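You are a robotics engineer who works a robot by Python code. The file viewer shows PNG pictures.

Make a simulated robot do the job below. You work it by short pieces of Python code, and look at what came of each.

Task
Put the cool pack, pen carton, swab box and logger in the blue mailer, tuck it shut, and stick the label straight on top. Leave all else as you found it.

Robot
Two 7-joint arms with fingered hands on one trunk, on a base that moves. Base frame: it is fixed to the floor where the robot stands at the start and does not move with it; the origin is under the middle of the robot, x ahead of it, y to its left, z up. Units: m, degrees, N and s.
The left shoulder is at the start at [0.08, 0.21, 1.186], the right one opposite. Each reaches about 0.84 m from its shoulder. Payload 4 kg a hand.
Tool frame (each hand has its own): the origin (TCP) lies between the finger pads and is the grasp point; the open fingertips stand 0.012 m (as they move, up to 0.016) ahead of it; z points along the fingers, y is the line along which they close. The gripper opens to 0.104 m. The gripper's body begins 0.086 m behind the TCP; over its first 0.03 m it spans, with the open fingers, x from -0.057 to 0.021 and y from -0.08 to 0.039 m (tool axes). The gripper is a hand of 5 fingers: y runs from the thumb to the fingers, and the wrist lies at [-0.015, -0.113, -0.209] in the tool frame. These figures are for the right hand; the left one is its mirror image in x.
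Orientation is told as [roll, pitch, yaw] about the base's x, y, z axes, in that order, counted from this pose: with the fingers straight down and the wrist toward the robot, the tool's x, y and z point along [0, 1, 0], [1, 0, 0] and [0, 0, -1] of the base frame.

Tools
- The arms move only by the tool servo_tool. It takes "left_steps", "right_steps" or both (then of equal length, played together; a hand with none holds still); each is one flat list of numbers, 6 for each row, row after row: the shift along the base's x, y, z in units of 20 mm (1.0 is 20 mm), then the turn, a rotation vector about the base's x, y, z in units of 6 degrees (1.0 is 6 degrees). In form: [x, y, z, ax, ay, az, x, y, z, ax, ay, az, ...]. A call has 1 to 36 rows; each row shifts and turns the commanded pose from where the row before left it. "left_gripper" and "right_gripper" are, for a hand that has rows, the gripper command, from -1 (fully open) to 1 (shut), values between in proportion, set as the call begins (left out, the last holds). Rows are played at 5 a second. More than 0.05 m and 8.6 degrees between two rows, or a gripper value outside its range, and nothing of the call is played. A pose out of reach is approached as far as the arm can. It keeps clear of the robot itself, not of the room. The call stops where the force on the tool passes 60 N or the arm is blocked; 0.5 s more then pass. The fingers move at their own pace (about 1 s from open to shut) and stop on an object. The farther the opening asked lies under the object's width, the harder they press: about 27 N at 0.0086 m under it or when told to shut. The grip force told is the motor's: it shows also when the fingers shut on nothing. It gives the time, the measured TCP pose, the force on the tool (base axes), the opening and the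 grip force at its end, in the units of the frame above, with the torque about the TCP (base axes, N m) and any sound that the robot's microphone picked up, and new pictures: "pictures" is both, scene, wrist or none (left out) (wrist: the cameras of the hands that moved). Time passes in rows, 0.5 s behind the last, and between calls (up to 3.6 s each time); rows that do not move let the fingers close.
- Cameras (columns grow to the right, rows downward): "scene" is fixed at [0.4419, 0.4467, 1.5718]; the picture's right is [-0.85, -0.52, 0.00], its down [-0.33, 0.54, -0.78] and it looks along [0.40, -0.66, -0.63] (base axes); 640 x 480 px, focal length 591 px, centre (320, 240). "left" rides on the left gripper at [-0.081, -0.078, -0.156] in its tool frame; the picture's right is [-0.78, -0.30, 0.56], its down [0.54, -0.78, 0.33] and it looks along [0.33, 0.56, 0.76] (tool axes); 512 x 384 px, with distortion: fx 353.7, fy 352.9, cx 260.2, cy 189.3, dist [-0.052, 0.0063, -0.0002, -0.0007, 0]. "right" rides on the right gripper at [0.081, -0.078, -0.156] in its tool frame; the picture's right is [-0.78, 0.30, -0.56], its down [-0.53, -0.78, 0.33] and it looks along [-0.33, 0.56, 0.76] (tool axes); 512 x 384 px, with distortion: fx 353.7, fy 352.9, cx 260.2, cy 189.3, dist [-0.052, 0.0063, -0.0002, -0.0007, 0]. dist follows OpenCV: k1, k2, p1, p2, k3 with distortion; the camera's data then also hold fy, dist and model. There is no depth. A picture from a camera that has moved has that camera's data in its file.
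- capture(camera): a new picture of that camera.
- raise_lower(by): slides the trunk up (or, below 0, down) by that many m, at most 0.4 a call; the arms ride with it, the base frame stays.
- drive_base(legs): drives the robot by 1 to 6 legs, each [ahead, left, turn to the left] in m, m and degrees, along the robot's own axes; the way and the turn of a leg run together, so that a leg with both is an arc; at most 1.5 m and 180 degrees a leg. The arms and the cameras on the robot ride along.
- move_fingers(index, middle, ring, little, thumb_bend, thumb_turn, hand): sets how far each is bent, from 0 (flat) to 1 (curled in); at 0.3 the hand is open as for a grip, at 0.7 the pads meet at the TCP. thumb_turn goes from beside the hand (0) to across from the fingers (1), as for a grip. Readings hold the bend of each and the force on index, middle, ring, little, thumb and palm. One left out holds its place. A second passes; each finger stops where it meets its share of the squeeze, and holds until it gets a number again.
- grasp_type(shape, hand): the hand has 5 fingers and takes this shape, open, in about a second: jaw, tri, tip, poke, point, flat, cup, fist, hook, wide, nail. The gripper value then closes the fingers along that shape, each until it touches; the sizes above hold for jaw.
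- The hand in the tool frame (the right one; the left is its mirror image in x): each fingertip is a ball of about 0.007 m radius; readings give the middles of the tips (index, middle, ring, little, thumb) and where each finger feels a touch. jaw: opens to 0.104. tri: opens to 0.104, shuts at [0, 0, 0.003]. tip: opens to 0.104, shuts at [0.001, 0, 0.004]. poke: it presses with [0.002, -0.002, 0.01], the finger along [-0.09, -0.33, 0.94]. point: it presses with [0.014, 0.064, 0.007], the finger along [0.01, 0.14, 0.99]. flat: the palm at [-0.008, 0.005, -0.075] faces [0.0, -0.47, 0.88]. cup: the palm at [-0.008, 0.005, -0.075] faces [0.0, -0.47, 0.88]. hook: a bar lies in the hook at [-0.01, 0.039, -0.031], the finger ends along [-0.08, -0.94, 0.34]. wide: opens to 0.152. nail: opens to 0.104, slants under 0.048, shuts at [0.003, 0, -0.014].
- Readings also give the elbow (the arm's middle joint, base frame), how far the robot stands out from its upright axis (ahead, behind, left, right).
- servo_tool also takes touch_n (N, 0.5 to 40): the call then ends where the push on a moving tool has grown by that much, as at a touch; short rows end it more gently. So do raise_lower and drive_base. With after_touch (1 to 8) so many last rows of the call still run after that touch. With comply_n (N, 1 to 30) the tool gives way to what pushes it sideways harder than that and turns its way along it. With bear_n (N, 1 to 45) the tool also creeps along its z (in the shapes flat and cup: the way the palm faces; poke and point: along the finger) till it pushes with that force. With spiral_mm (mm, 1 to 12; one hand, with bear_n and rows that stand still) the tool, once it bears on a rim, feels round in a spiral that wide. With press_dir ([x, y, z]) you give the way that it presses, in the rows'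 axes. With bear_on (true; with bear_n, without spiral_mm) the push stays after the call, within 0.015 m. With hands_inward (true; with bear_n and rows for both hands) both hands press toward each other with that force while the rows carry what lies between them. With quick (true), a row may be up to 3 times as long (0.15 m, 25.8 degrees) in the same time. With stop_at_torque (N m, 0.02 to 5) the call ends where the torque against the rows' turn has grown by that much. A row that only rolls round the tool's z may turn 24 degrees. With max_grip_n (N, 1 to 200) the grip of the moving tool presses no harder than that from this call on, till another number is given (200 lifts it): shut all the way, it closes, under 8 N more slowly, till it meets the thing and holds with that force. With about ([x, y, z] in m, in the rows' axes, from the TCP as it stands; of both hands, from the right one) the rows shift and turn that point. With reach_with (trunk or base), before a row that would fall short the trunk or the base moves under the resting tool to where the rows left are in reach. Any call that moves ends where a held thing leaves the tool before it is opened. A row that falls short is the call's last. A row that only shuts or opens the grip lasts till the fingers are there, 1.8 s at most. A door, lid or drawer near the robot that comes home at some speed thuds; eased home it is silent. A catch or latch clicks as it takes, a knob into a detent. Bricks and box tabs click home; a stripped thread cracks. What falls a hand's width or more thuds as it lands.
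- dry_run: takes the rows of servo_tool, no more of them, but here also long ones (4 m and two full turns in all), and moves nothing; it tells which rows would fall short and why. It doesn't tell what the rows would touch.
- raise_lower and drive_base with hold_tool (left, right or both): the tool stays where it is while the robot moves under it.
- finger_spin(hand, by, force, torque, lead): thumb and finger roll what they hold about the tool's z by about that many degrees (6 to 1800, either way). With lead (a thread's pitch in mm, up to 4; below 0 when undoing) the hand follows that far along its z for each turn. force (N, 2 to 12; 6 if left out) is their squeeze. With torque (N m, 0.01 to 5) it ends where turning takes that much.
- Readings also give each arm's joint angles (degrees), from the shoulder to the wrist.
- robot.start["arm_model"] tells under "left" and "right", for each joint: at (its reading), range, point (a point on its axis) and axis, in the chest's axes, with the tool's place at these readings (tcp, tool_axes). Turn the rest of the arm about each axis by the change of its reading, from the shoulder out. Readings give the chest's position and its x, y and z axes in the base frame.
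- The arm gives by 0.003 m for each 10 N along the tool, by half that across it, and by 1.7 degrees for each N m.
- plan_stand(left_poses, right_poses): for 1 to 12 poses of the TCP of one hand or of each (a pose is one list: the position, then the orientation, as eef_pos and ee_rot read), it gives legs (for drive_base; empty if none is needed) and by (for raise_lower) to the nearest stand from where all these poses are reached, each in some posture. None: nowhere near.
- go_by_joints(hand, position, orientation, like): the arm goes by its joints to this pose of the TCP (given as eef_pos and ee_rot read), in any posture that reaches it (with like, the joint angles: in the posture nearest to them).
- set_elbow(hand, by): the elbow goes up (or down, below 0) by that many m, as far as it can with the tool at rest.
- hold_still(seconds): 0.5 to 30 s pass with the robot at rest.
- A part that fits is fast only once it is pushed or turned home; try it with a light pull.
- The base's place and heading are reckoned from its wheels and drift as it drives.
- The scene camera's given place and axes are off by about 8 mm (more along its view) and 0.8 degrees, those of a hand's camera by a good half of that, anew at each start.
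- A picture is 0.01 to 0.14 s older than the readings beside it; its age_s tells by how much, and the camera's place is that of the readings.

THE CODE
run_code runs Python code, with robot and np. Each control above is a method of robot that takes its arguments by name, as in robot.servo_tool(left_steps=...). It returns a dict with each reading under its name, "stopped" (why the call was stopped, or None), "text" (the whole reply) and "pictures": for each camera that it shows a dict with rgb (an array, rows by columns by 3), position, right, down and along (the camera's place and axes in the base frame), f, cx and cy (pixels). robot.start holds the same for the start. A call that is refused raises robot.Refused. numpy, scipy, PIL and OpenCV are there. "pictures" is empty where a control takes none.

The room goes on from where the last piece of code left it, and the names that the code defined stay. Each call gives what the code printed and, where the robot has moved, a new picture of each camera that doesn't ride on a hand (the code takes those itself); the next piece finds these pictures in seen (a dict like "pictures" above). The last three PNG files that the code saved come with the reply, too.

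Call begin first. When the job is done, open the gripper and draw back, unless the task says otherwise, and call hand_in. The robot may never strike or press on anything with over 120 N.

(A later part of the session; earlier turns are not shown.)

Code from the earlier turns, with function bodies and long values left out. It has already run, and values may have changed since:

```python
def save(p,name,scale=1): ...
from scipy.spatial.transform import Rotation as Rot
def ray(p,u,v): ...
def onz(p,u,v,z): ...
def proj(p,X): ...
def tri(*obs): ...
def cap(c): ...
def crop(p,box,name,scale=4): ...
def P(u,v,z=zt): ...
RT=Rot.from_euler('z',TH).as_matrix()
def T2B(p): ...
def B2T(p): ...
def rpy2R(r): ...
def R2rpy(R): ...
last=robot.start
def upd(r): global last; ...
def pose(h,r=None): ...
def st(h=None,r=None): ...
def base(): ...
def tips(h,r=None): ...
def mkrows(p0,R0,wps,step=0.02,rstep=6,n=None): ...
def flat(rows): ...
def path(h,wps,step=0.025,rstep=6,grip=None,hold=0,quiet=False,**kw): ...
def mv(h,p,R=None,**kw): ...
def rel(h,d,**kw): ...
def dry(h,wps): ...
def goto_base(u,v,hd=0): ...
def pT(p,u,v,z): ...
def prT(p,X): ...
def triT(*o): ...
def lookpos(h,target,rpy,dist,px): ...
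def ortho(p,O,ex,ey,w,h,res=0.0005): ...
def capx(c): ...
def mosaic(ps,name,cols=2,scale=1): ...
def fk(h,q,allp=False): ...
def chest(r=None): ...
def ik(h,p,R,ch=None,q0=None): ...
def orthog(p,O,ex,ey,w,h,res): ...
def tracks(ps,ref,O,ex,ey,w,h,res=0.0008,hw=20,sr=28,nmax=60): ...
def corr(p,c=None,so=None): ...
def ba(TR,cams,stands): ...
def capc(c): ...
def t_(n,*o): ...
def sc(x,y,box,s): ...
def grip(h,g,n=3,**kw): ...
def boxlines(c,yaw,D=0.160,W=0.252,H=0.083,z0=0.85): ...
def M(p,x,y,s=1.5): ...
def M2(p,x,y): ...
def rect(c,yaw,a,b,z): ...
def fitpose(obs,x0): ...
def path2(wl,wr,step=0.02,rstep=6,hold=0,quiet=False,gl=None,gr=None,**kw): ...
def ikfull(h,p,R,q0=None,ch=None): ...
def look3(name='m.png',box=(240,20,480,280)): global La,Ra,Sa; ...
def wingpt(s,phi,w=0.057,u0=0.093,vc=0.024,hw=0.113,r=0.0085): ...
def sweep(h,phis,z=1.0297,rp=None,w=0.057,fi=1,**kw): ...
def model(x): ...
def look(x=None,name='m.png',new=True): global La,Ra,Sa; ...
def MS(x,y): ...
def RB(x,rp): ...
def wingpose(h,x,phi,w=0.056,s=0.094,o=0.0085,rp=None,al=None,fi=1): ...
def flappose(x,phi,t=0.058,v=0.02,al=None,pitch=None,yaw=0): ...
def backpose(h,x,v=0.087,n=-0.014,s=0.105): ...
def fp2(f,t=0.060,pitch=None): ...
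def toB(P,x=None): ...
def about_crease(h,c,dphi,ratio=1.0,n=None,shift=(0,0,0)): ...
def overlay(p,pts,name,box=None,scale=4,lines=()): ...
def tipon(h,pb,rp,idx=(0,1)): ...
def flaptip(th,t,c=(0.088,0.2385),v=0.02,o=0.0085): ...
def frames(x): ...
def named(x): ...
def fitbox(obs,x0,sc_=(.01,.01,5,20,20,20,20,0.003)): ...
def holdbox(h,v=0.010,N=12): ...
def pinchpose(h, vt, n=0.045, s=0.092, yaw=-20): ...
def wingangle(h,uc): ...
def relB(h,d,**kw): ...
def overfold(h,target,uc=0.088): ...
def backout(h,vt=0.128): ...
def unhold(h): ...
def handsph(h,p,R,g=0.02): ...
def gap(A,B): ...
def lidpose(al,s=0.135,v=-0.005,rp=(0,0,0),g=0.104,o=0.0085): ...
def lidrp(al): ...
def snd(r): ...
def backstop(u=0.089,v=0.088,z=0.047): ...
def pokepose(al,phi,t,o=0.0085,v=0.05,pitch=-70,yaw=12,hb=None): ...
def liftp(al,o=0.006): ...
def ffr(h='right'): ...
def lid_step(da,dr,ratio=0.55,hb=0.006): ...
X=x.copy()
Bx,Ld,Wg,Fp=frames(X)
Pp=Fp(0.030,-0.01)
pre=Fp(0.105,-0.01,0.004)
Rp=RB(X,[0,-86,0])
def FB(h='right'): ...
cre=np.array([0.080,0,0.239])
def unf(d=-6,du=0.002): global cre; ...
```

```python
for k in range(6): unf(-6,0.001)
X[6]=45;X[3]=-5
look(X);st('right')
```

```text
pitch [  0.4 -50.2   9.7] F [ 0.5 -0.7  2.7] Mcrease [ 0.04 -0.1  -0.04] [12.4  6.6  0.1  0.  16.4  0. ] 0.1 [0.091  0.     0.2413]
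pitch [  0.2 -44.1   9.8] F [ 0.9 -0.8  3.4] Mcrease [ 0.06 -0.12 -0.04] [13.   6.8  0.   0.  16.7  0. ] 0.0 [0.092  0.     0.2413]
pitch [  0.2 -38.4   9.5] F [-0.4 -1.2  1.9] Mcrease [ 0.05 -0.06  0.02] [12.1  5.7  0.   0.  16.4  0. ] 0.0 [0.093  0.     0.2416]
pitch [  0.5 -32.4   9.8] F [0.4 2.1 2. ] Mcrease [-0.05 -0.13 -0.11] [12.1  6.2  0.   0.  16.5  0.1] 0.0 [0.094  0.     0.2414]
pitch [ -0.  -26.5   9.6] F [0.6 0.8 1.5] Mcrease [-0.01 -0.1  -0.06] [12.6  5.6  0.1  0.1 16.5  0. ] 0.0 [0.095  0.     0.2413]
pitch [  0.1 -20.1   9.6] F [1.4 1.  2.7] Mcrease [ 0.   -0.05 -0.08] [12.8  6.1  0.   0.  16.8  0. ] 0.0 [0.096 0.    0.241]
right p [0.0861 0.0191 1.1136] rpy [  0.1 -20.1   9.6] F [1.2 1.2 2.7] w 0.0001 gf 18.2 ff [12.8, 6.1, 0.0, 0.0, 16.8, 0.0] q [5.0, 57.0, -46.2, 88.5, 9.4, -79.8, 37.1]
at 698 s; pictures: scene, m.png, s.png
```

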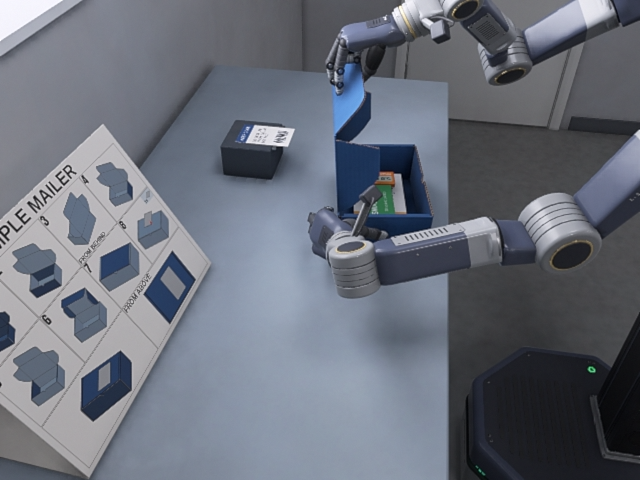

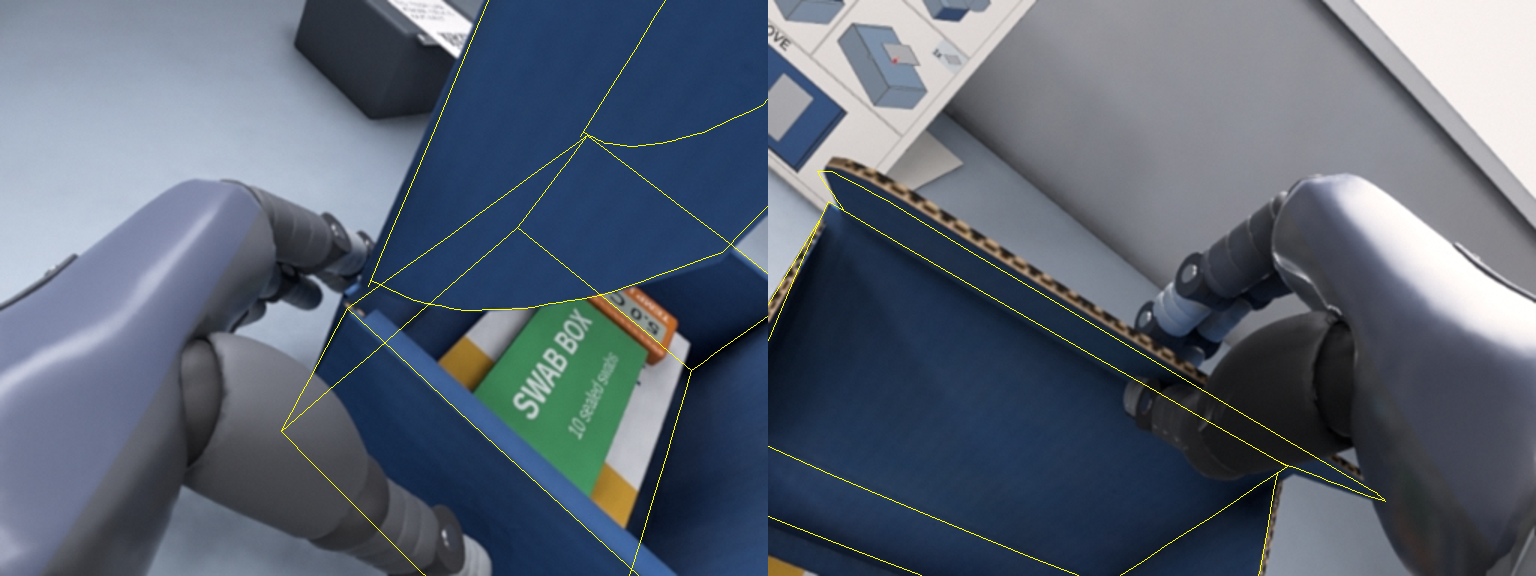

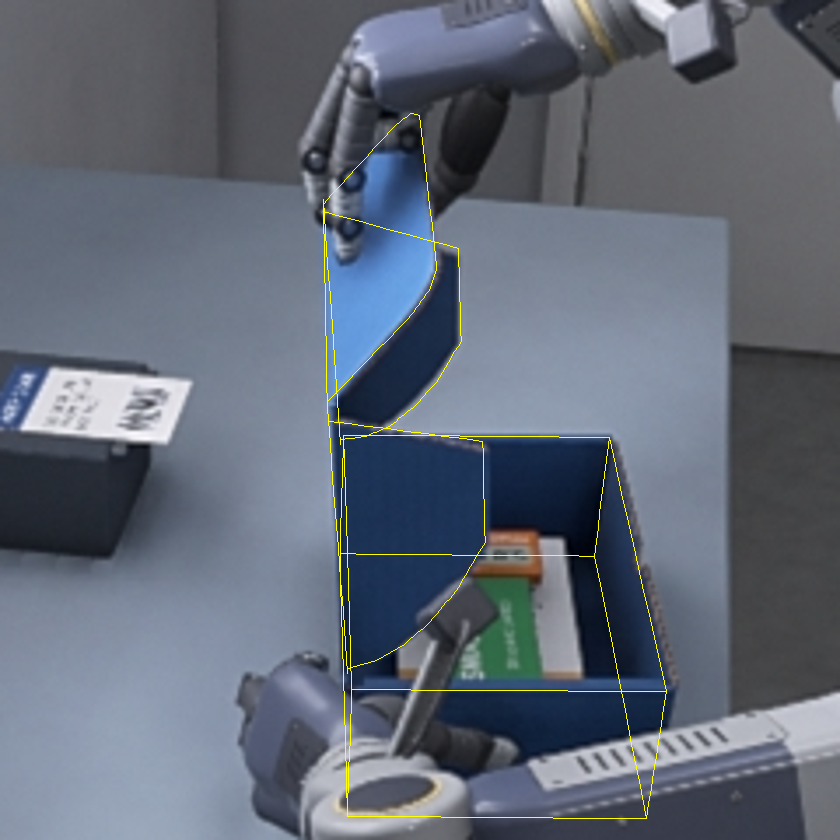

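```python
for k in range(2): unf(7,-0.002)
al=-3.5
def carry(da):
    global al
    F,Tq=FB();a=np.radians(al);es=np.array([-np.sin(a),0,np.cos(a)])
    dr=np.clip((F@es-2.2)*0.0003,-0.0015,0.001)
    path('right',about_crease('right',(0.081,0,0.086),da,1.0,2,shift=Bx(*(es*dr))-Bx(0,0,0)),quiet=True,hold=3);al+=da
    F,Tq=FB();print(al,'F',F.round(1),ffr(),ffr('left')[0])
for k in range(5): carry(6)
X[3]=al;X[6]=58
look(X);st('right')
```

```text
pitch [  0.3 -27.2   9.5] F [-0.   1.1  3.3] Mcrease [ 0.01 -0.02 -0.04] [12.5  5.6  0.   0.  16.4  0. ] 0.1 [0.094 0.    0.241]
pitch [  0.2 -34.2   9.8] F [-0.5  0.8  3.8] Mcrease [ 0.04 -0.01 -0.09] [13.1  6.   0.   0.  16.1  0. ] 0.0 [0.092  0.     0.2413]
2.5 F [0.6 0.9 1.8] [11.6  5.7  0.1  0.  16.7  0.1] 0.1
8.5 F [0.6 1.6 1.9] [11.8  5.4  0.   0.  16.6  0. ] 0.0
14.5 F [ 0.1 -1.4  2.5] [13.9  4.3  0.1  0.  16.6  0. ] 0.0
20.5 F [ 0.2 -0.8  1.4] [10.8  5.2  0.   0.  15.5  0.1] 0.1
26.5 F [ 0.2 -1.   2.1] [11.2  5.3  0.1  0.1 15.6  0. ] 0.0
right p [-0.0078  0.0029  1.0801] rpy [  0.6 -64.1   9.3] F [ 0.4 -1.   2.1] w 0.0004 gf 18.0 ff [11.2, 5.3, 0.1, 0.1, 15.6, 0.0] q [28.7, -2.1, -61.1, 107.1, -81.8, -21.7, 74.9]
at 707 s; pictures: scene, m.png, s.png
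```

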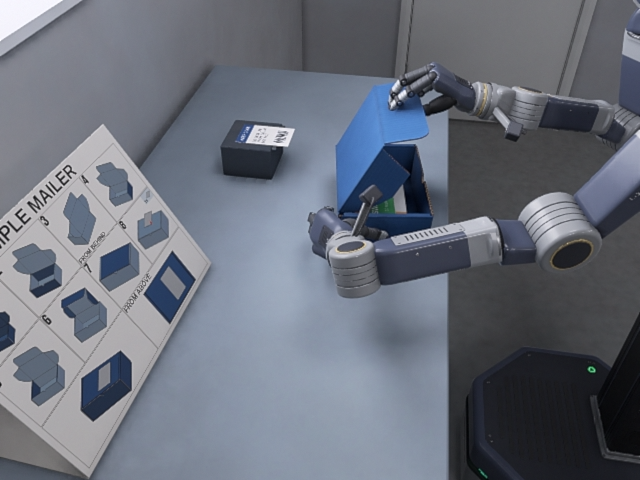

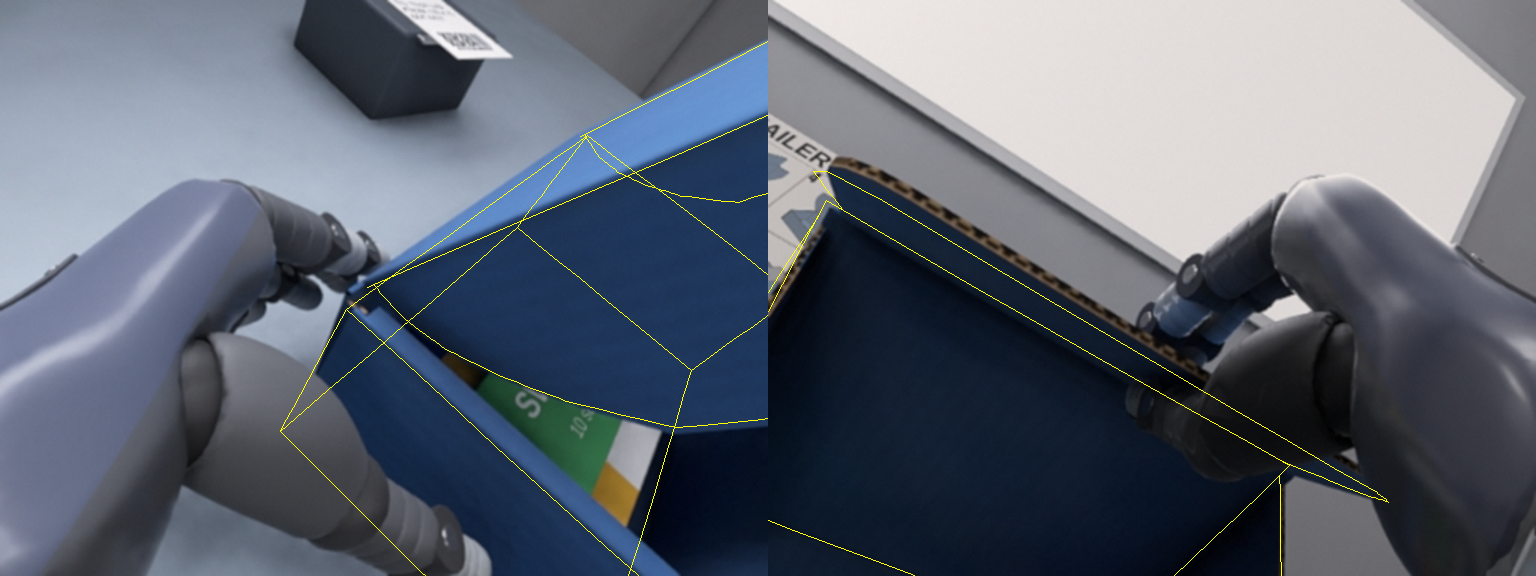

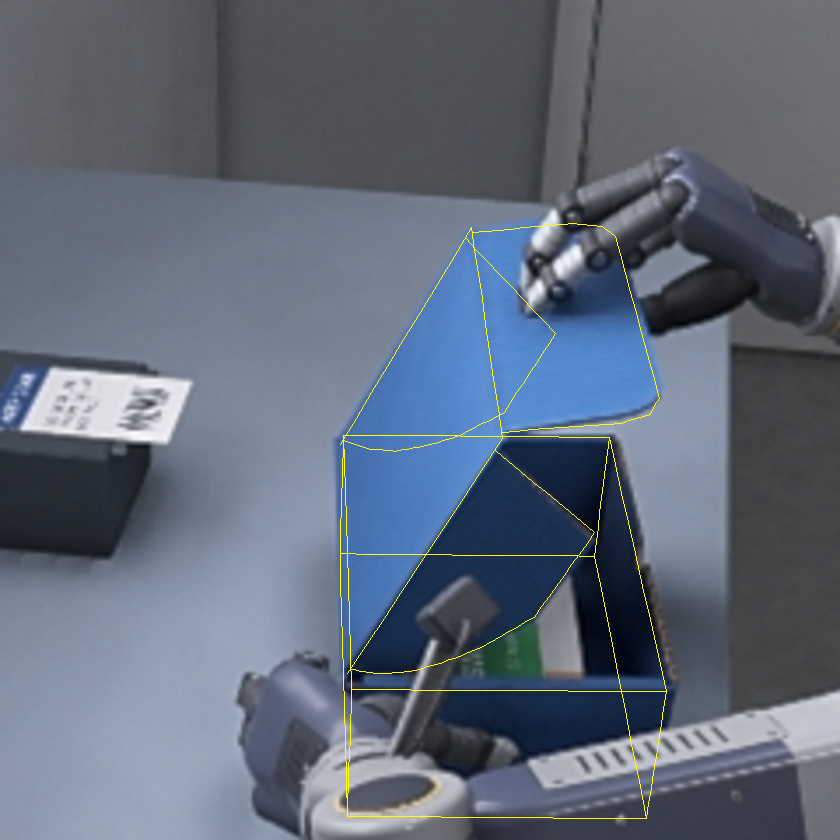

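```python
for k in range(4): carry(6)
st('right')
p,R=pose('right')
path('right',about_crease('right',(0.081,0,0.086),-10,1.0,3),quiet=True)
grip('right',-0.3,6)
p,R=pose('right')
path('right',[(p+Bx(-0.085,0,0.005)-Bx(0,0,0),R)],step=0.012)
X[3]=35;X[6]=62
look(X)
```

```text
32.5 F [-0.8 -1.3  2.4] [12.1  6.   0.   0.  15.3  0. ] 0.0
38.5 F [ 0.2 -2.7  3.5] [12.2  5.8  0.1  0.1 15.7  0. ] 0.0
44.5 F [-1.7 -1.5  3.4] [13.9  5.2  0.   0.  15.4  0. ] 0.0
50.5 F [ 0.8 -0.6  1.5] [12.3  4.4  0.   0.  15.6  0.1] 0.0
right p [-0.0576 -0.0066  1.0276] rpy [  7.1 -88.    2.7] F [ 0.9 -0.5  1.5] w 0.0 gf 18.0 ff [12.3, 4.4, 0.0, 0.0, 15.6, 0.1] q [0.0, -9.4, -30.2, 84.1, -163.3, -53.1, 154.5]
right p [-0.0391 -0.0018  1.0511] rpy [  0.5 -78.2   9.3] F [ 0.1 -0.8  0.6] w 0.0678 gf 0.1 ff [0.1, 0.1, 0.0, 0.1, 0.0, 0.0] q [-1.6, -9.5, -29.5, 96.3, -149.5, -34.0, 140.5]
right p [-0.1218 -0.0173  1.0557] rpy [  0.3 -78.1   9.5] F [-0.3 -0.1 -0.4] w 0.0678 gf 0.0 ff [0.1, 0.0, 0.1, 0.0, 0.0, 0.1] q [-21.3, -24.4, -17.1, 107.0, -147.7, -41.4, 136.0]
at 717 s; pictures: scene, m.png, s.png
```

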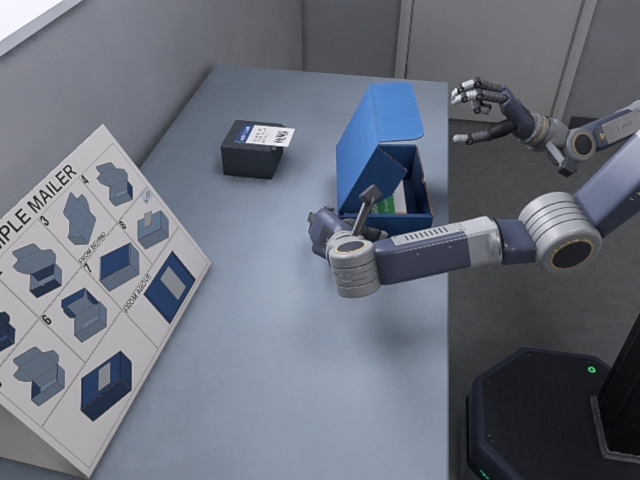

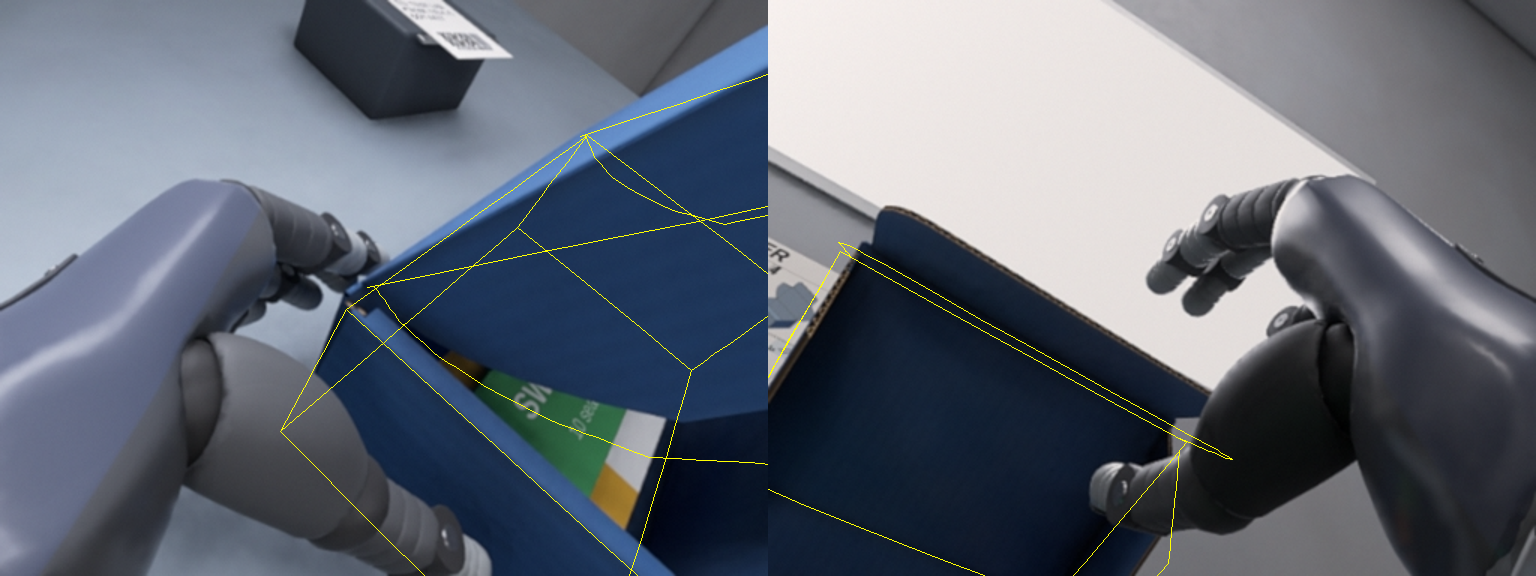

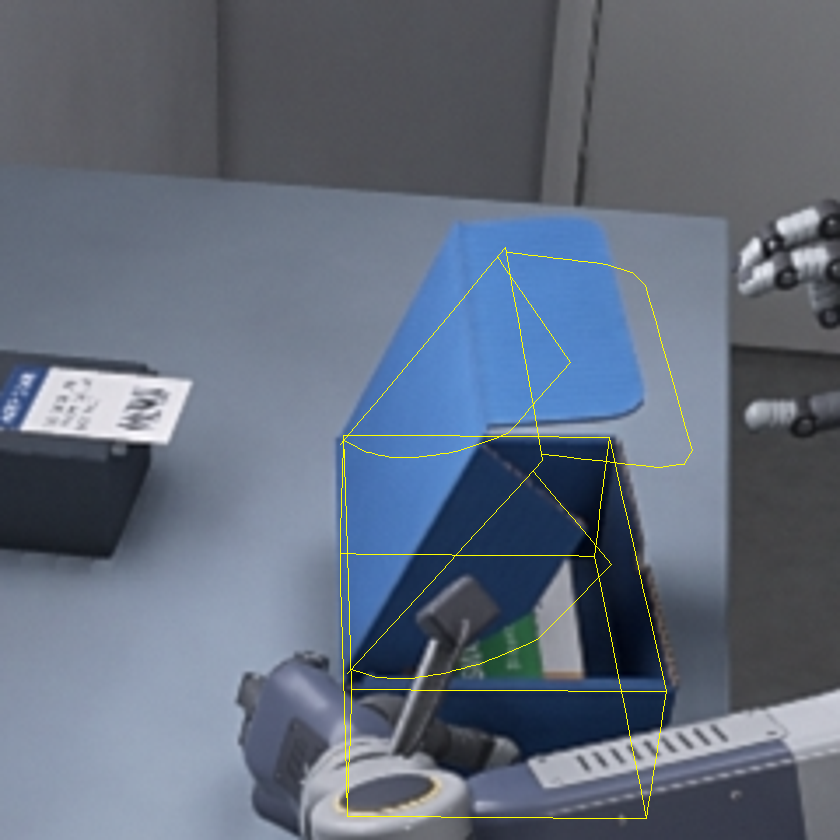

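```python
relB('left',[0.004,0,0.0])
relB('left',[0,0,0.028])
path('right',[(np.array([-0.11,-0.12,1.06]),[10,-50,20]),(np.array([-0.06,-0.22,1.05]),[25,-30,40])])
X[3]=23.5;X[6]=62
look(X);print(toB(tips('left')))
```

```text
left p [0.0445 0.1365 0.9098] rpy [-60.   -0.1 -24.6] F [0.7 0.4 0.9] w 0.1028 gf 0.1 ff [0.0, 0.1, 0.1, 0.1, 0.0, 0.1] q [12.4, 43.4, 9.7, 36.8, 59.9, -87.4, -29.3]
left p [0.0455 0.1363 0.9366] rpy [-60.   -0.1 -24.6] F [ 0.4  0.3 -0.7] w 0.1028 gf 0.0 ff [0.1, 0.0, 0.0, 0.0, 0.0, 0.0] q [11.9, 43.3, 9.8, 42.4, 59.7, -89.7, -24.4]
right p [-0.0598 -0.2209  1.0503] rpy [ 24.9 -30.2  40.1] F [-0.6 -0.2 -0.2] w 0.0678 gf 0.1 ff [0.1, 0.0, 0.0, 0.1, 0.0, 0.1] q [-98.7, -57.8, 99.5, 88.7, -58.1, 63.5, 131.2]
[[0.1007 0.0739 0.0904]
 [0.1086 0.0794 0.0758]
 [0.1162 0.0887 0.0637]
 [0.1257 0.1101 0.0593]
 [0.0093 0.1429 0.0866]]
at 721 s; pictures: scene, m.png, s.png
```

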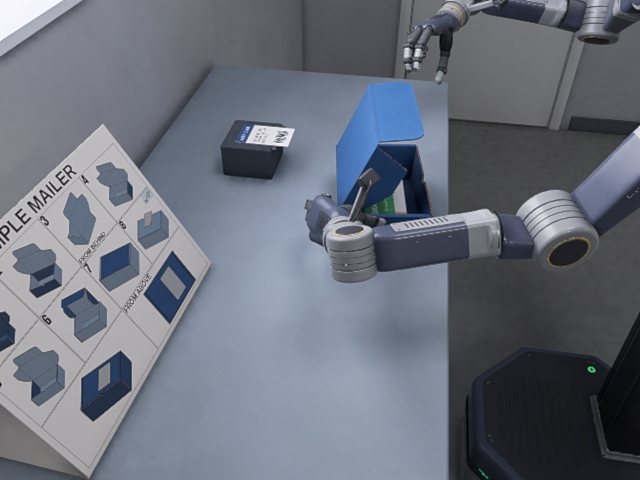

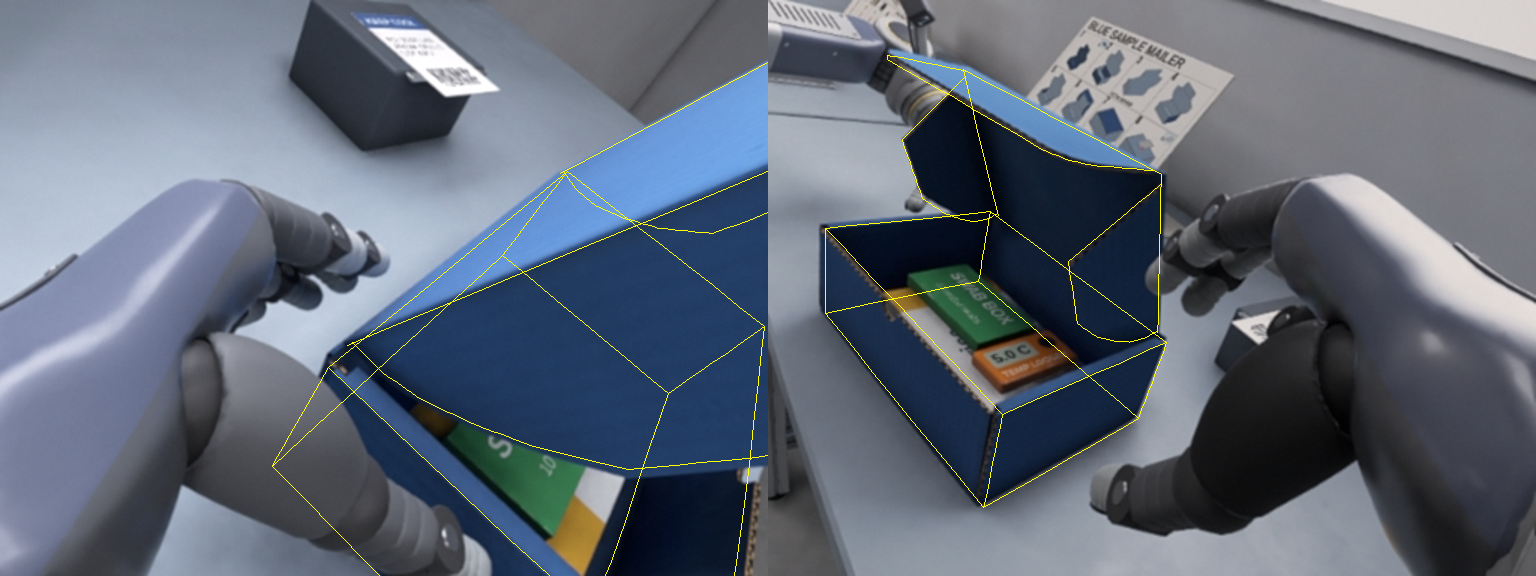

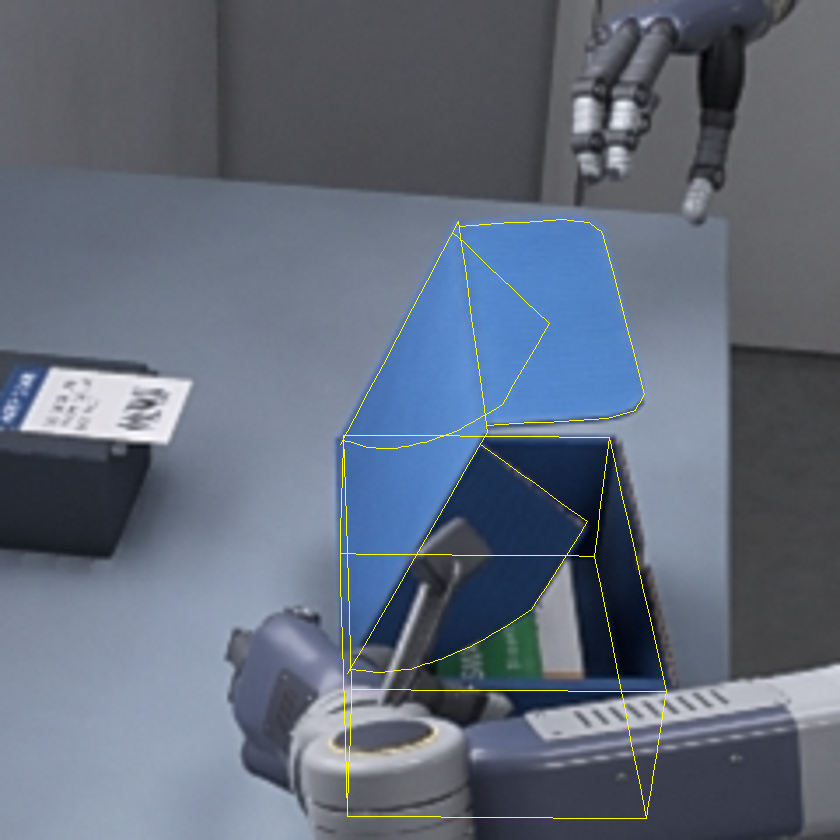

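```python
t0=toB(tips('left'))[0]
relB('left',[0,0,0.077-t0[2]]);relB('left',[0.0925-t0[0],0,0],step=0.003,touch_n=1.5)
print(toB(tips('left')),last.get('left_touch'))
def tk(al,phi,t=0.048,v=0.05,o=0.0085,hb=0.003,yaw=10,pitch=None):
    if pitch is None: pitch=np.interp(al+phi,[85,130,176],[-20,-45,-72])
    return pokepose(al,phi,t,o=o,v=v,pitch=pitch,yaw=yaw,hb=hb)
wps=[tk(23.5,62,o=0.05),tk(23.5,62,o=0.012),tk(45,62),tk(50,85),tk(52,107),tk(60,107),tk(68,107)]
for p,R in wps: print(toB(p))
r=dry('right',wps)
print([ (j['range']) for j in robot.start['arm_model']['right']['joints']] if 'joints' in robot.start['arm_model']['right'] else robot.start['arm_model']['right'])
```

```text
left p [0.0449 0.1353 0.9235] rpy [-60.   -0.1 -24.6] F [ 0.6 -0.4 -0.3] w 0.1028 gf 0.1 ff [0.0, 0.0, 0.1, 0.0, 0.1, 0.0] q [12.1, 43.2, 9.9, 40.1, 59.8, -88.8, -26.6]
left p [0.0381 0.1352 0.9243] rpy [-60.   -0.1 -24.6] F [ 0.7  0.1 -0.4] w 0.1028 gf 0.1 ff [0.1, 0.1, 0.0, 0.1, 0.0, 0.0] q [11.9, 41.3, 10.0, 43.3, 59.9, -89.5, -25.5]
[[0.0923 0.0749 0.0771]
 [0.1002 0.0803 0.0625]
 [0.1078 0.0896 0.0504]
 [0.1172 0.1111 0.046 ]
 [0.0008 0.1438 0.0733]] None
[-0.0259  0.048   0.283 ]
[-0.0289  0.048   0.2451]
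[-0.0782  0.0479  0.1907]
[-0.0793  0.0479  0.1581]
[-0.068   0.0478  0.1394]
[-0.074   0.0478  0.1183]
[-0.077   0.0478  0.0965]
right hand would fall short: row 3, 4, 5, 6 (row 3: joint 1, 7 at its end (1 is at the shoulder); short by 0.046 m and 6.0 degrees; another posture of the arm reaches the last pose; with reach_with the robot looks for a place from which the rows are in reach)
right fingertips at the last pose, as now bent (base frame): [[0.767, -0.403, 0.987], [0.779, -0.416, 0.987], [0.736, -0.476, 0.96], [0.738, -0.489, 0.961], [0.752, -0.428, 0.908]]
{'at': [11.43, 35.47, 12.43, 115.06, 7.66, -115.32, -18.38], 'range': [[-107.0, 107.0], [-66.0, 124.0], [-147.0, 147.0], [2.0, 147.0], [-164.0, 164.0], [-115.0, 115.0], [-172.0, 172.0]], 'point': [[0.0771, -0.2096, 0.0704], [0.0772, -0.2096, 0.0004], [0.1286, -0.22, -0.0728], [0.2337, -0.2368, -0.2549], [0.2579, -0.2589, -0.1625], [0.3445, -0.3171, 0.0128], [0.3869, -0.3171, -0.043]], 'axis': [[0.0023, -0.0003, -1.0], [-0.1982, -0.9802, -0.0001], [0.5706, -0.1153, -0.8131], [-0.3651, -0.9225, -0.1254], [0.4246, -0.2849, 0.8594], [-0.2514, -0.949, -0.1904], [0.6046, -0.0004, -0.7965]], 'slides': [False, False, False, False, False, False, False], 'tcp': [0.4587, -0.3022, -0.196], 'tool_axes': [[0.0003, 1.0, -0.0003], [1.0, -0.0003, 0.0036], [0.0036, -0.0003, -1.0]]}
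at 724 s; pictures: scene
```

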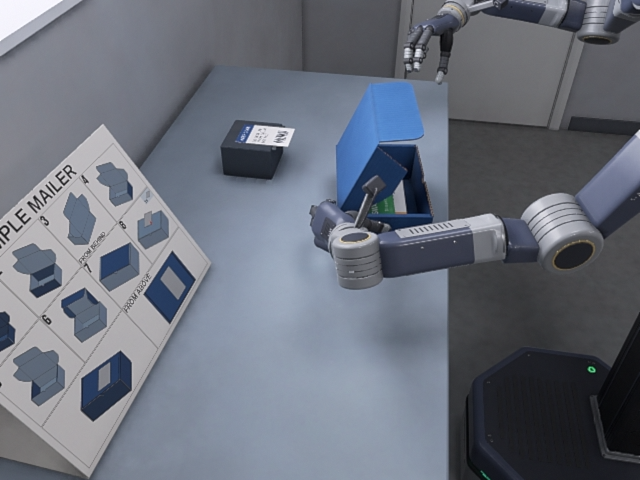

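```python
P1=np.array([-0.10,-0.42,1.17]);r1=[15,-45,15]
qa,e=ik('right',P1,r1);print(qa,e)
qb,e=ik('right',P1,r1,q0=[30,45,-70,100,-20,-55,50]);print(qb,e)
cp,cR=chest()
for s in np.linspace(0,1,9):
    q=qa+(qb-qa)*s;a,b,pts=fk('right',q,True);print((cp+cR@a).round(3),(cp+cR@pts[3]).round(3))
r=dry('right',[(P1,rpy2R(r1))])
```

```text
[-74. -59. 115.  93. -55.  61. 132.] 0.0
[ 72.  38.  -9.  93.  90. -92. -38.] 0.0
[-0.099 -0.419  1.172] [-0.544 -0.434  1.105]
[-0.122 -0.497  1.136] [-0.594 -0.364  1.059]
[-0.166 -0.574  1.063] [-0.605 -0.285  1.021]
[-0.196 -0.597  0.962] [-0.577 -0.219  0.993]
[-0.165 -0.562  0.894] [-0.522 -0.182  0.974]
[-0.087 -0.515  0.915] [-0.459 -0.183  0.966]
[-0.031 -0.48   1.012] [-0.408 -0.222  0.971]
[-0.039 -0.45   1.115] [-0.387 -0.287  0.988]
[-0.102 -0.424  1.168] [-0.407 -0.359  1.018]
every row is in reach
right fingertips at the last pose, as now bent (base frame): [[0.931, -0.84, 1.2], [0.944, -0.852, 1.197], [0.905, -0.92, 1.2], [0.91, -0.932, 1.202], [0.89, -0.882, 1.14]]
at 724 s; pictures: scene
```

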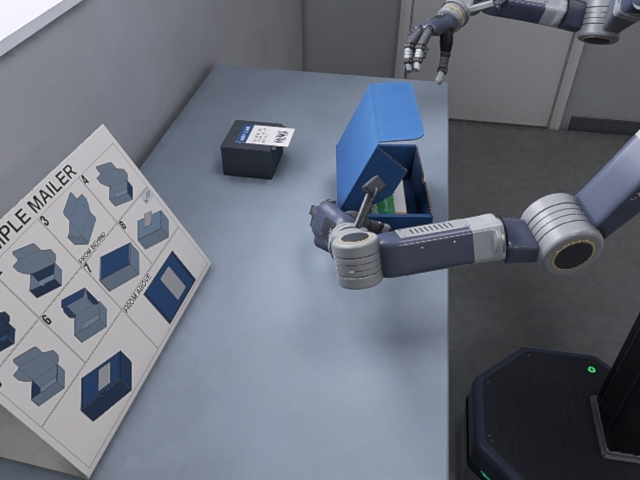

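```python
path('right',[(P1,r1)])
upd(robot.grasp_type(shape='poke',hand='right'))
P2=np.array([-0.10,-0.36,1.17]);r2=[10,-45,15]
qb,e=ik('right',P2,r2,q0=[70,45,-50,100,30,-70,10]);print(qb,e)
def T2Bp(p): return np.array([0.850,-0.440,0])+RT@np.array(p)
print(T2Bp(pose('right')[0]),last['right_eef_pos'],R2rpy(RT@pose('right')[1]),last['right_ee_rot'])
```

```text
right p [-0.0999 -0.4215  1.1718] rpy [ 15.3 -44.9  14.8] F [ 0.1 -0.4 -0.4] w 0.0678 gf 0.0 ff [0.1, 0.0, 0.1, 0.0, 0.1, 0.1] q [-74.6, -57.7, 117.3, 93.3, -57.1, 62.4, 133.4]
[ 83.  32. -28. 110.  89. -80. -33.] 0.0
[ 0.9138 -0.8683  1.1717] [0.9138, -0.8683, 1.1717] [ 15.3 -44.9  36.6] [15.3, -44.9, 36.6]
at 728 s; pictures: scene
```

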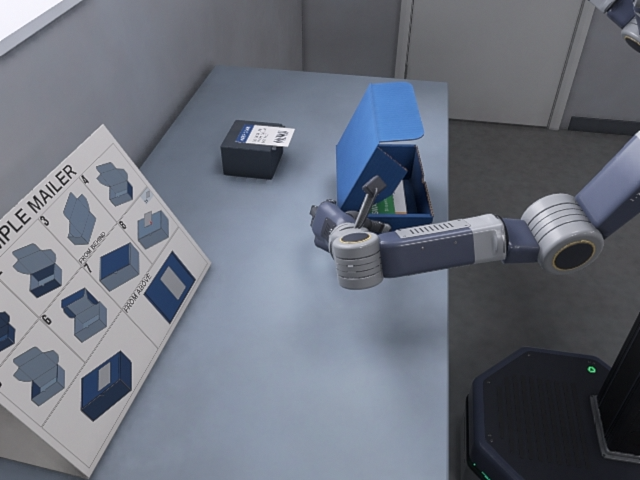

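```python
def gj(h,p,rp,like):
    R=rpy2R(rp) if np.shape(rp)==(3,) else rp
    r=upd(robot.go_by_joints(hand=h,position=[float(a) for a in T2Bp(p)],orientation=[float(a) for a in R2rpy(RT@R)],like=[float(a) for a in like]));st(h);return r
try:
    gj('right',P2,r2,qb)
    r=dry('right',[(np.array([-0.08,-0.1,1.18]),rpy2R([5,-35,20]))]+wps)
except robot.Refused as e: print(e)
```

```text
it found no way there; nothing moved
at 728 s; pictures: scene
```

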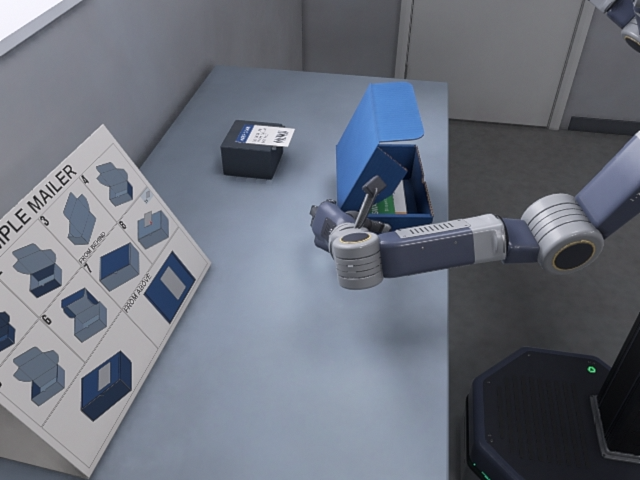

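```python
qa=np.array(last['right_joint angles']);cp,cR=chest()
QS=[]
for s in np.linspace(0,1,9):
    q=qa+(qb-qa)*s;q[3]+=22*np.sin(np.pi*s);a,b,pts=fk('right',q,True);QS.append(q)
    print(q.round(0),(cp+cR@a).round(3),(cp+cR@pts[3]).round(3),(cp+cR@pts[5]).round(3),R2rpy(cR@b).round(0))
```

```text
[-74. -58. 117.  93. -57.  62. 133.] [-0.102 -0.42   1.174] [-0.541 -0.431  1.098] [-0.297 -0.543  1.234] [ 15. -45.  15.]
[-55. -46.  99. 104. -39.  45. 113.] [-0.124 -0.415  1.178] [-0.597 -0.361  1.057] [-0.347 -0.497  1.153] [ 30. -64. -10.]
[-35. -35.  81. 113. -21.  27.  92.] [-0.145 -0.442  1.194] [-0.612 -0.281  1.023] [-0.368 -0.434  1.11 ] [ 73. -65. -69.]
[-15. -24.  63. 120.  -2.   9.  71.] [-0.162 -0.478  1.189] [-0.587 -0.213  0.996] [-0.362 -0.383  1.102] [ 86. -50. -96.]
[  4. -13.  45. 124.  16.  -9.  50.] [-0.151 -0.49   1.173] [-0.535 -0.176  0.977] [-0.343 -0.36   1.117] [ 82. -36. -99.]
[ 24.  -2.  26. 124.  34. -27.  29.] [-0.11  -0.469  1.178] [-0.477 -0.177  0.967] [-0.322 -0.363  1.145] [ 77. -32. -88.]
[ 44.  10.   8. 121.  52. -44.   9.] [-0.071 -0.426  1.203] [-0.432 -0.215  0.967] [-0.305 -0.388  1.178] [ 69. -39. -67.]
[ 63.  21. -10. 116.  71. -62. -12.] [-0.063 -0.381  1.207] [-0.42  -0.277  0.979] [-0.298 -0.424  1.211] [ 44. -50. -31.]
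[ 83.  32. -28. 110.  89. -80. -33.] [-0.101 -0.357  1.171] [-0.449 -0.341  1.002] [-0.304 -0.466  1.234] [  9. -45.  16.]
at 728 s; pictures: none, as the robot has not moved
```

```python
for i in (2,3,4,5,6,8):
    cp,cR=chest();a,b=fk('right',QS[i])
    try: gj('right',cp+cR@a,cR@b,QS[i])
    except robot.Refused as e: print(i,e);break
    if last['stopped']: break
st('left')
```

```text
2 it found no way there; nothing moved
left p [0.0376 0.1351 0.924 ] rpy [-60.   -0.1 -24.6] F [ 0.6 -0.8  0.7] w 0.1028 gf 0.1 ff [0.0, 0.0, 0.0, 0.1, 0.0, 0.0] q [11.9, 41.3, 10.0, 43.4, 59.9, -89.6, -25.4]
at 728 s; pictures: scene
```

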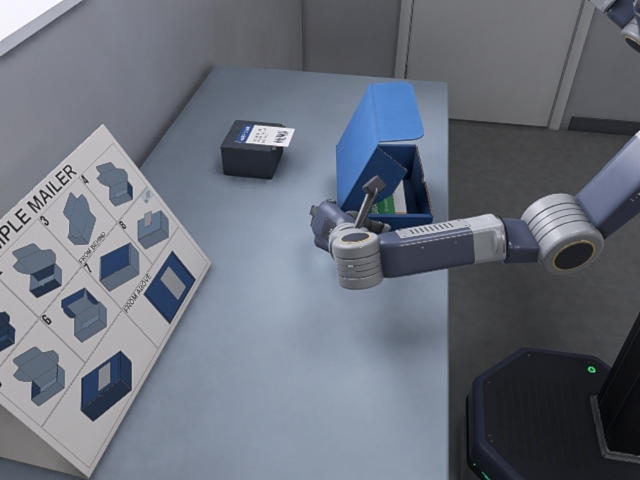

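```python
for i in (1,):
    cp,cR=chest();a,b=fk('right',QS[i])
    try: gj('right',cp+cR@a,cR@b,QS[i])
    except robot.Refused as e: print(i,e)
print(last['text'][:2500])
```

```text
1 it found no way there; nothing moved
time_s: 728.1
left_eef_pos: [0.8347, -0.3006, 0.924]
left_ee_rot: [-60.0, -0.1, -2.8]
left_contact_force: [0.8, -0.5, 0.7]
left_wrist_torque: [0.0, 0.0, -0.01]
left_grip_width: 0.1028
left_grip_force: 0.1
left_shape: jaw
left_bend: [0.31, 0.3, 0.3, 0.31, 0.3, 0.97]
left_finger forces: [0.0, 0.0, 0.0, 0.1, 0.0, 0.0]
left_fingertips: [[-0.0057, 0.0554, 0.0045], [0.0114, 0.0588, 0.004], [0.0279, 0.0598, -0.0003], [0.0432, 0.0555, -0.0181], [0.0, -0.059, 0.0017]]
left_joint angles: [11.9, 41.3, 10.0, 43.4, 59.9, -89.6, -25.4]
left_elbow: [0.4986, -0.3032, 1.0296]
right_eef_pos: [0.9138, -0.8683, 1.1717]
right_ee_rot: [15.3, -44.9, 36.6]
right_contact_force: [0.3, 0.2, 0.1]
right_wrist_torque: [-0.03, 0.02, 0.0]
right_grip_width: 0.0
right_grip_force: 0.0
right_shape: poke
right_bend: [0.7, 0.9, 0.92, 0.92, 1.0, 0.95]
right_finger forces: [0.1, 0.1, 0.0, 0.0, 0.1, 0.0]
right_fingertips: [[0.0021, 0.0032, 0.0038], [-0.009, -0.0026, -0.0419], [-0.0244, -0.0071, -0.0497], [-0.0383, -0.0083, -0.0559], [0.0105, 0.0016, -0.0387]]
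right_joint angles: [-74.5, -57.7, 117.3, 93.3, -57.1, 62.4, 133.4]
right_elbow: [0.5073, -1.0391, 1.0947]
trunk travel left (down, up): [-0.642, 0.198]
robot x, y, heading: [0.3497, -0.6257, 21.6]
stands out: [0.659, 0.27, 0.397, 0.617]
chest position: [0.3508, -0.6253, 1.2663]
chest axes: [[0.9304, 0.3666, -0.0021], [-0.3666, 0.9304, 0.0009], [0.0023, -0.0001, 1.0]]
at 728 s; pictures: scene
```

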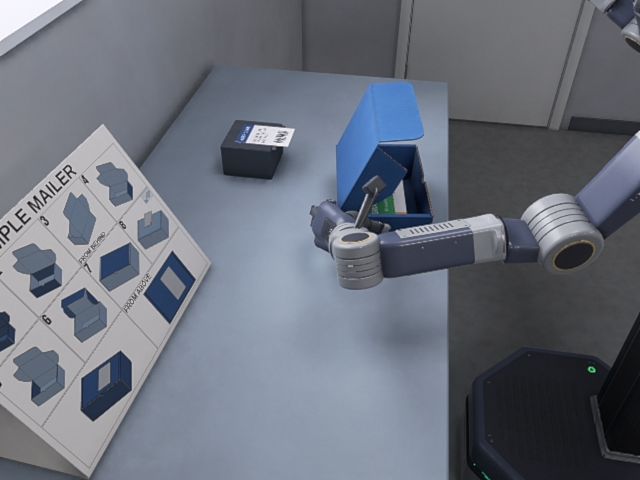

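```python
Lstop=pose('left')
relB('left',[0.012,0.0,0]);relB('left',[0.01,0.11,0.06])
try: gj('right',P2,r2,qb)
except robot.Refused as e:
    print('direct',e)
    for i in (2,3,4,5,6,8):
        cp,cR=chest();a,b=fk('right',QS[i])
        try: gj('right',cp+cR@a,cR@b,QS[i])
        except robot.Refused as e: print(i,e);break
        if last['stopped']: break
```

```text
left p [0.0487 0.1366 0.9233] rpy [-60.    0.  -24.6] F [0.1 0.3 0.3] w 0.1028 gf 0.1 ff [0.1, 0.0, 0.0, 0.0, 0.0, 0.0] q [12.2, 44.2, 9.9, 38.4, 59.7, -88.5, -27.1]
left p [0.0388 0.2493 0.9861] rpy [-59.9  -0.2 -24.6] F [-0.1 -0.2  0. ] w 0.1028 gf 0.0 ff [0.0, 0.0, 0.0, 0.0, 0.0, 0.0] q [24.6, 52.6, 10.0, 36.0, 57.6, -101.8, -26.7]
direct it found no way there; nothing moved
2 it found no way there; nothing moved
at 731 s; pictures: scene
```

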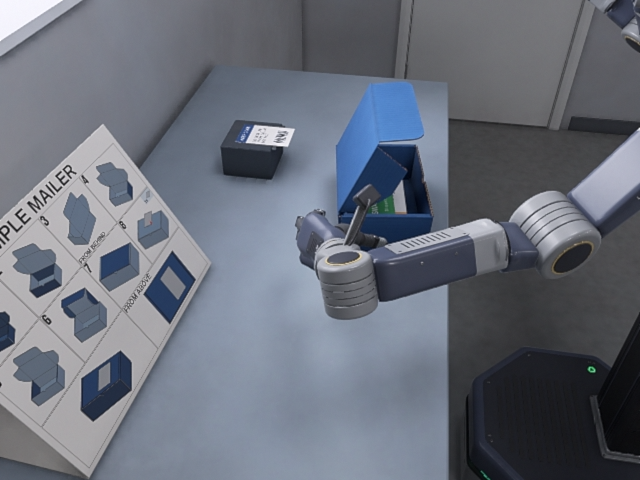

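```python
def qpose(q,h='right'):
    cp,cR=chest();a,b=fk(h,q);return cp+cR@a,cR@b
path('right',[qpose(QS[1])])
upd(robot.set_elbow(hand='right',by=-0.12));st('right');print(B2T(last['right_elbow']))
path('right',[qpose(QS[2]),qpose(QS[3])])
upd(robot.set_elbow(hand='right',by=-0.12));st('right');print(B2T(last['right_elbow']))
```

```text
right p [-0.1248 -0.4154  1.1783] rpy [ 29.4 -64.   -9.1] F [-0.7 -0.2 -0.6] w 0.0 gf 0.0 ff [0.0, 0.0, 0.0, 0.0, 0.1, 0.1] q [-60.6, -33.2, 115.1, 104.1, -57.4, 55.3, 124.5]
right p [-0.123  -0.4147  1.1785] rpy [ 29.3 -63.8  -8.9] F [ 0.3 -0.3 -0.4] w 0.0 gf 0.1 ff [0.0, 0.0, 0.0, 0.0, 0.0, 0.0] q [-76.4, -23.1, 138.7, 104.1, -70.2, 66.6, 130.6]
[-0.4951 -0.2963  0.9827]
right p [-0.163  -0.4788  1.1881] rpy [ 86.3 -50.1 -96.5] F [-0.5 -1.1 -0.3] w 0.0 gf 0.0 ff [0.0, 0.1, 0.0, 0.0, 0.0, 0.0] q [-50.4, 16.7, 124.5, 119.6, -87.7, 42.5, 136.6]
right p [-0.163  -0.4788  1.1883] rpy [ 86.3 -50.1 -96.4] F [-0.3 -0.8  0.5] w 0.0 gf 0.1 ff [0.0, 0.1, 0.1, 0.0, 0.0, 0.0] q [-65.1, 12.2, 135.2, 119.7, -83.9, 36.7, 136.1]
[-0.4382 -0.1187  0.9752]
at 737 s; pictures: scene
```

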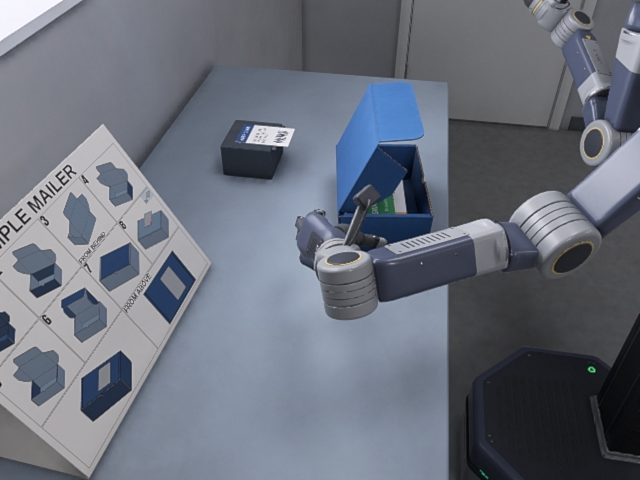

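```python
for tgt in [(P2,r2,qb),(*qpose(QS[6]),QS[6]),(*qpose(QS[5]),QS[5])]:
    try: gj('right',*tgt);break
    except robot.Refused as e: print(e)
```

```text
right p [-0.0983 -0.3602  1.1701] rpy [ 10.2 -44.7  14.8] F [ 0.1 -0.2  0.1] w 0.0 gf 0.0 ff [0.0, 0.0, 0.1, 0.0, 0.0, 0.0] q [80.5, 31.2, -24.2, 110.0, 87.5, -81.8, -32.5]
at 743 s; pictures: scene
```

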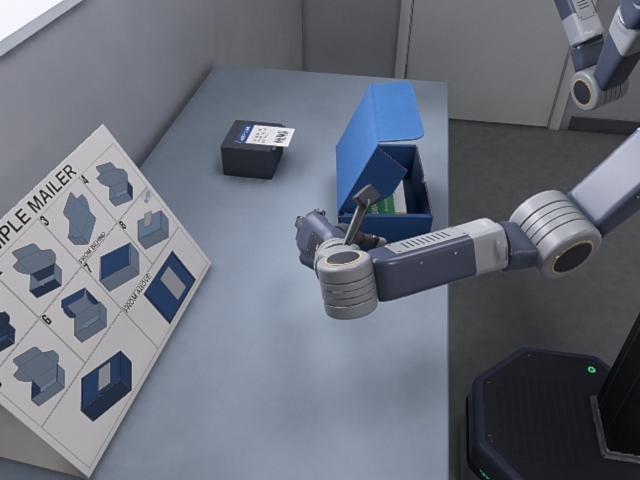

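```python
dB=lambda *d: Bx(*d)-Bx(0,0,0)
path('left',[(Lstop[0]+dB(0.014,0.05,0.02),Lstop[1]),(Lstop[0]+dB(0.012,0,0),Lstop[1])])
path('left',[Lstop],step=0.003,touch_n=1.5)
r=dry('right',[(np.array([-0.08,-0.1,1.18]),rpy2R([5,-35,20]))]+wps)
if 'every row' in r['text']:
    path('right',[(np.array([-0.08,-0.1,1.18]),rpy2R([5,-35,20])),wps[0]])
look(X);print(toB(tips('left'))[0])
```

```text
left p [0.051  0.1365 0.9213] rpy [-60.   -0.1 -24.7] F [-0.1 -0.2 -0.1] w 0.1028 gf 0.1 ff [0.0, 0.1, 0.1, 0.0, 0.1, 0.0] q [12.8, 44.5, 8.2, 37.3, 60.9, -87.7, -27.5]
left p [0.0353 0.1346 0.9259] rpy [-60.   -0.1 -24.5] F [ 0.4 -0.1  0.1] w 0.1028 gf 0.1 ff [0.3, 0.0, 0.0, 0.0, 0.1, 0.0] q [12.4, 40.7, 8.4, 44.1, 61.0, -89.2, -24.9]
every row is in reach
right fingertips at the last pose, as now bent (base frame): [[0.761, -0.417, 0.948], [0.732, -0.458, 0.959], [0.736, -0.476, 0.958], [0.739, -0.489, 0.959], [0.726, -0.442, 0.958]]
right p [-0.0269  0.0578  1.1331] rpy [ -0.2 -20.7  19.9] F [-0.3 -0.7 -0.2] w 0.0 gf 0.0 ff [0.0, 0.1, 0.0, 0.1, 0.0, 0.1] q [6.7, 57.0, -54.7, 108.5, 14.4, -91.1, 42.4]
[0.0895 0.0752 0.0782]
at 750 s; pictures: scene, m.png, s.png
```

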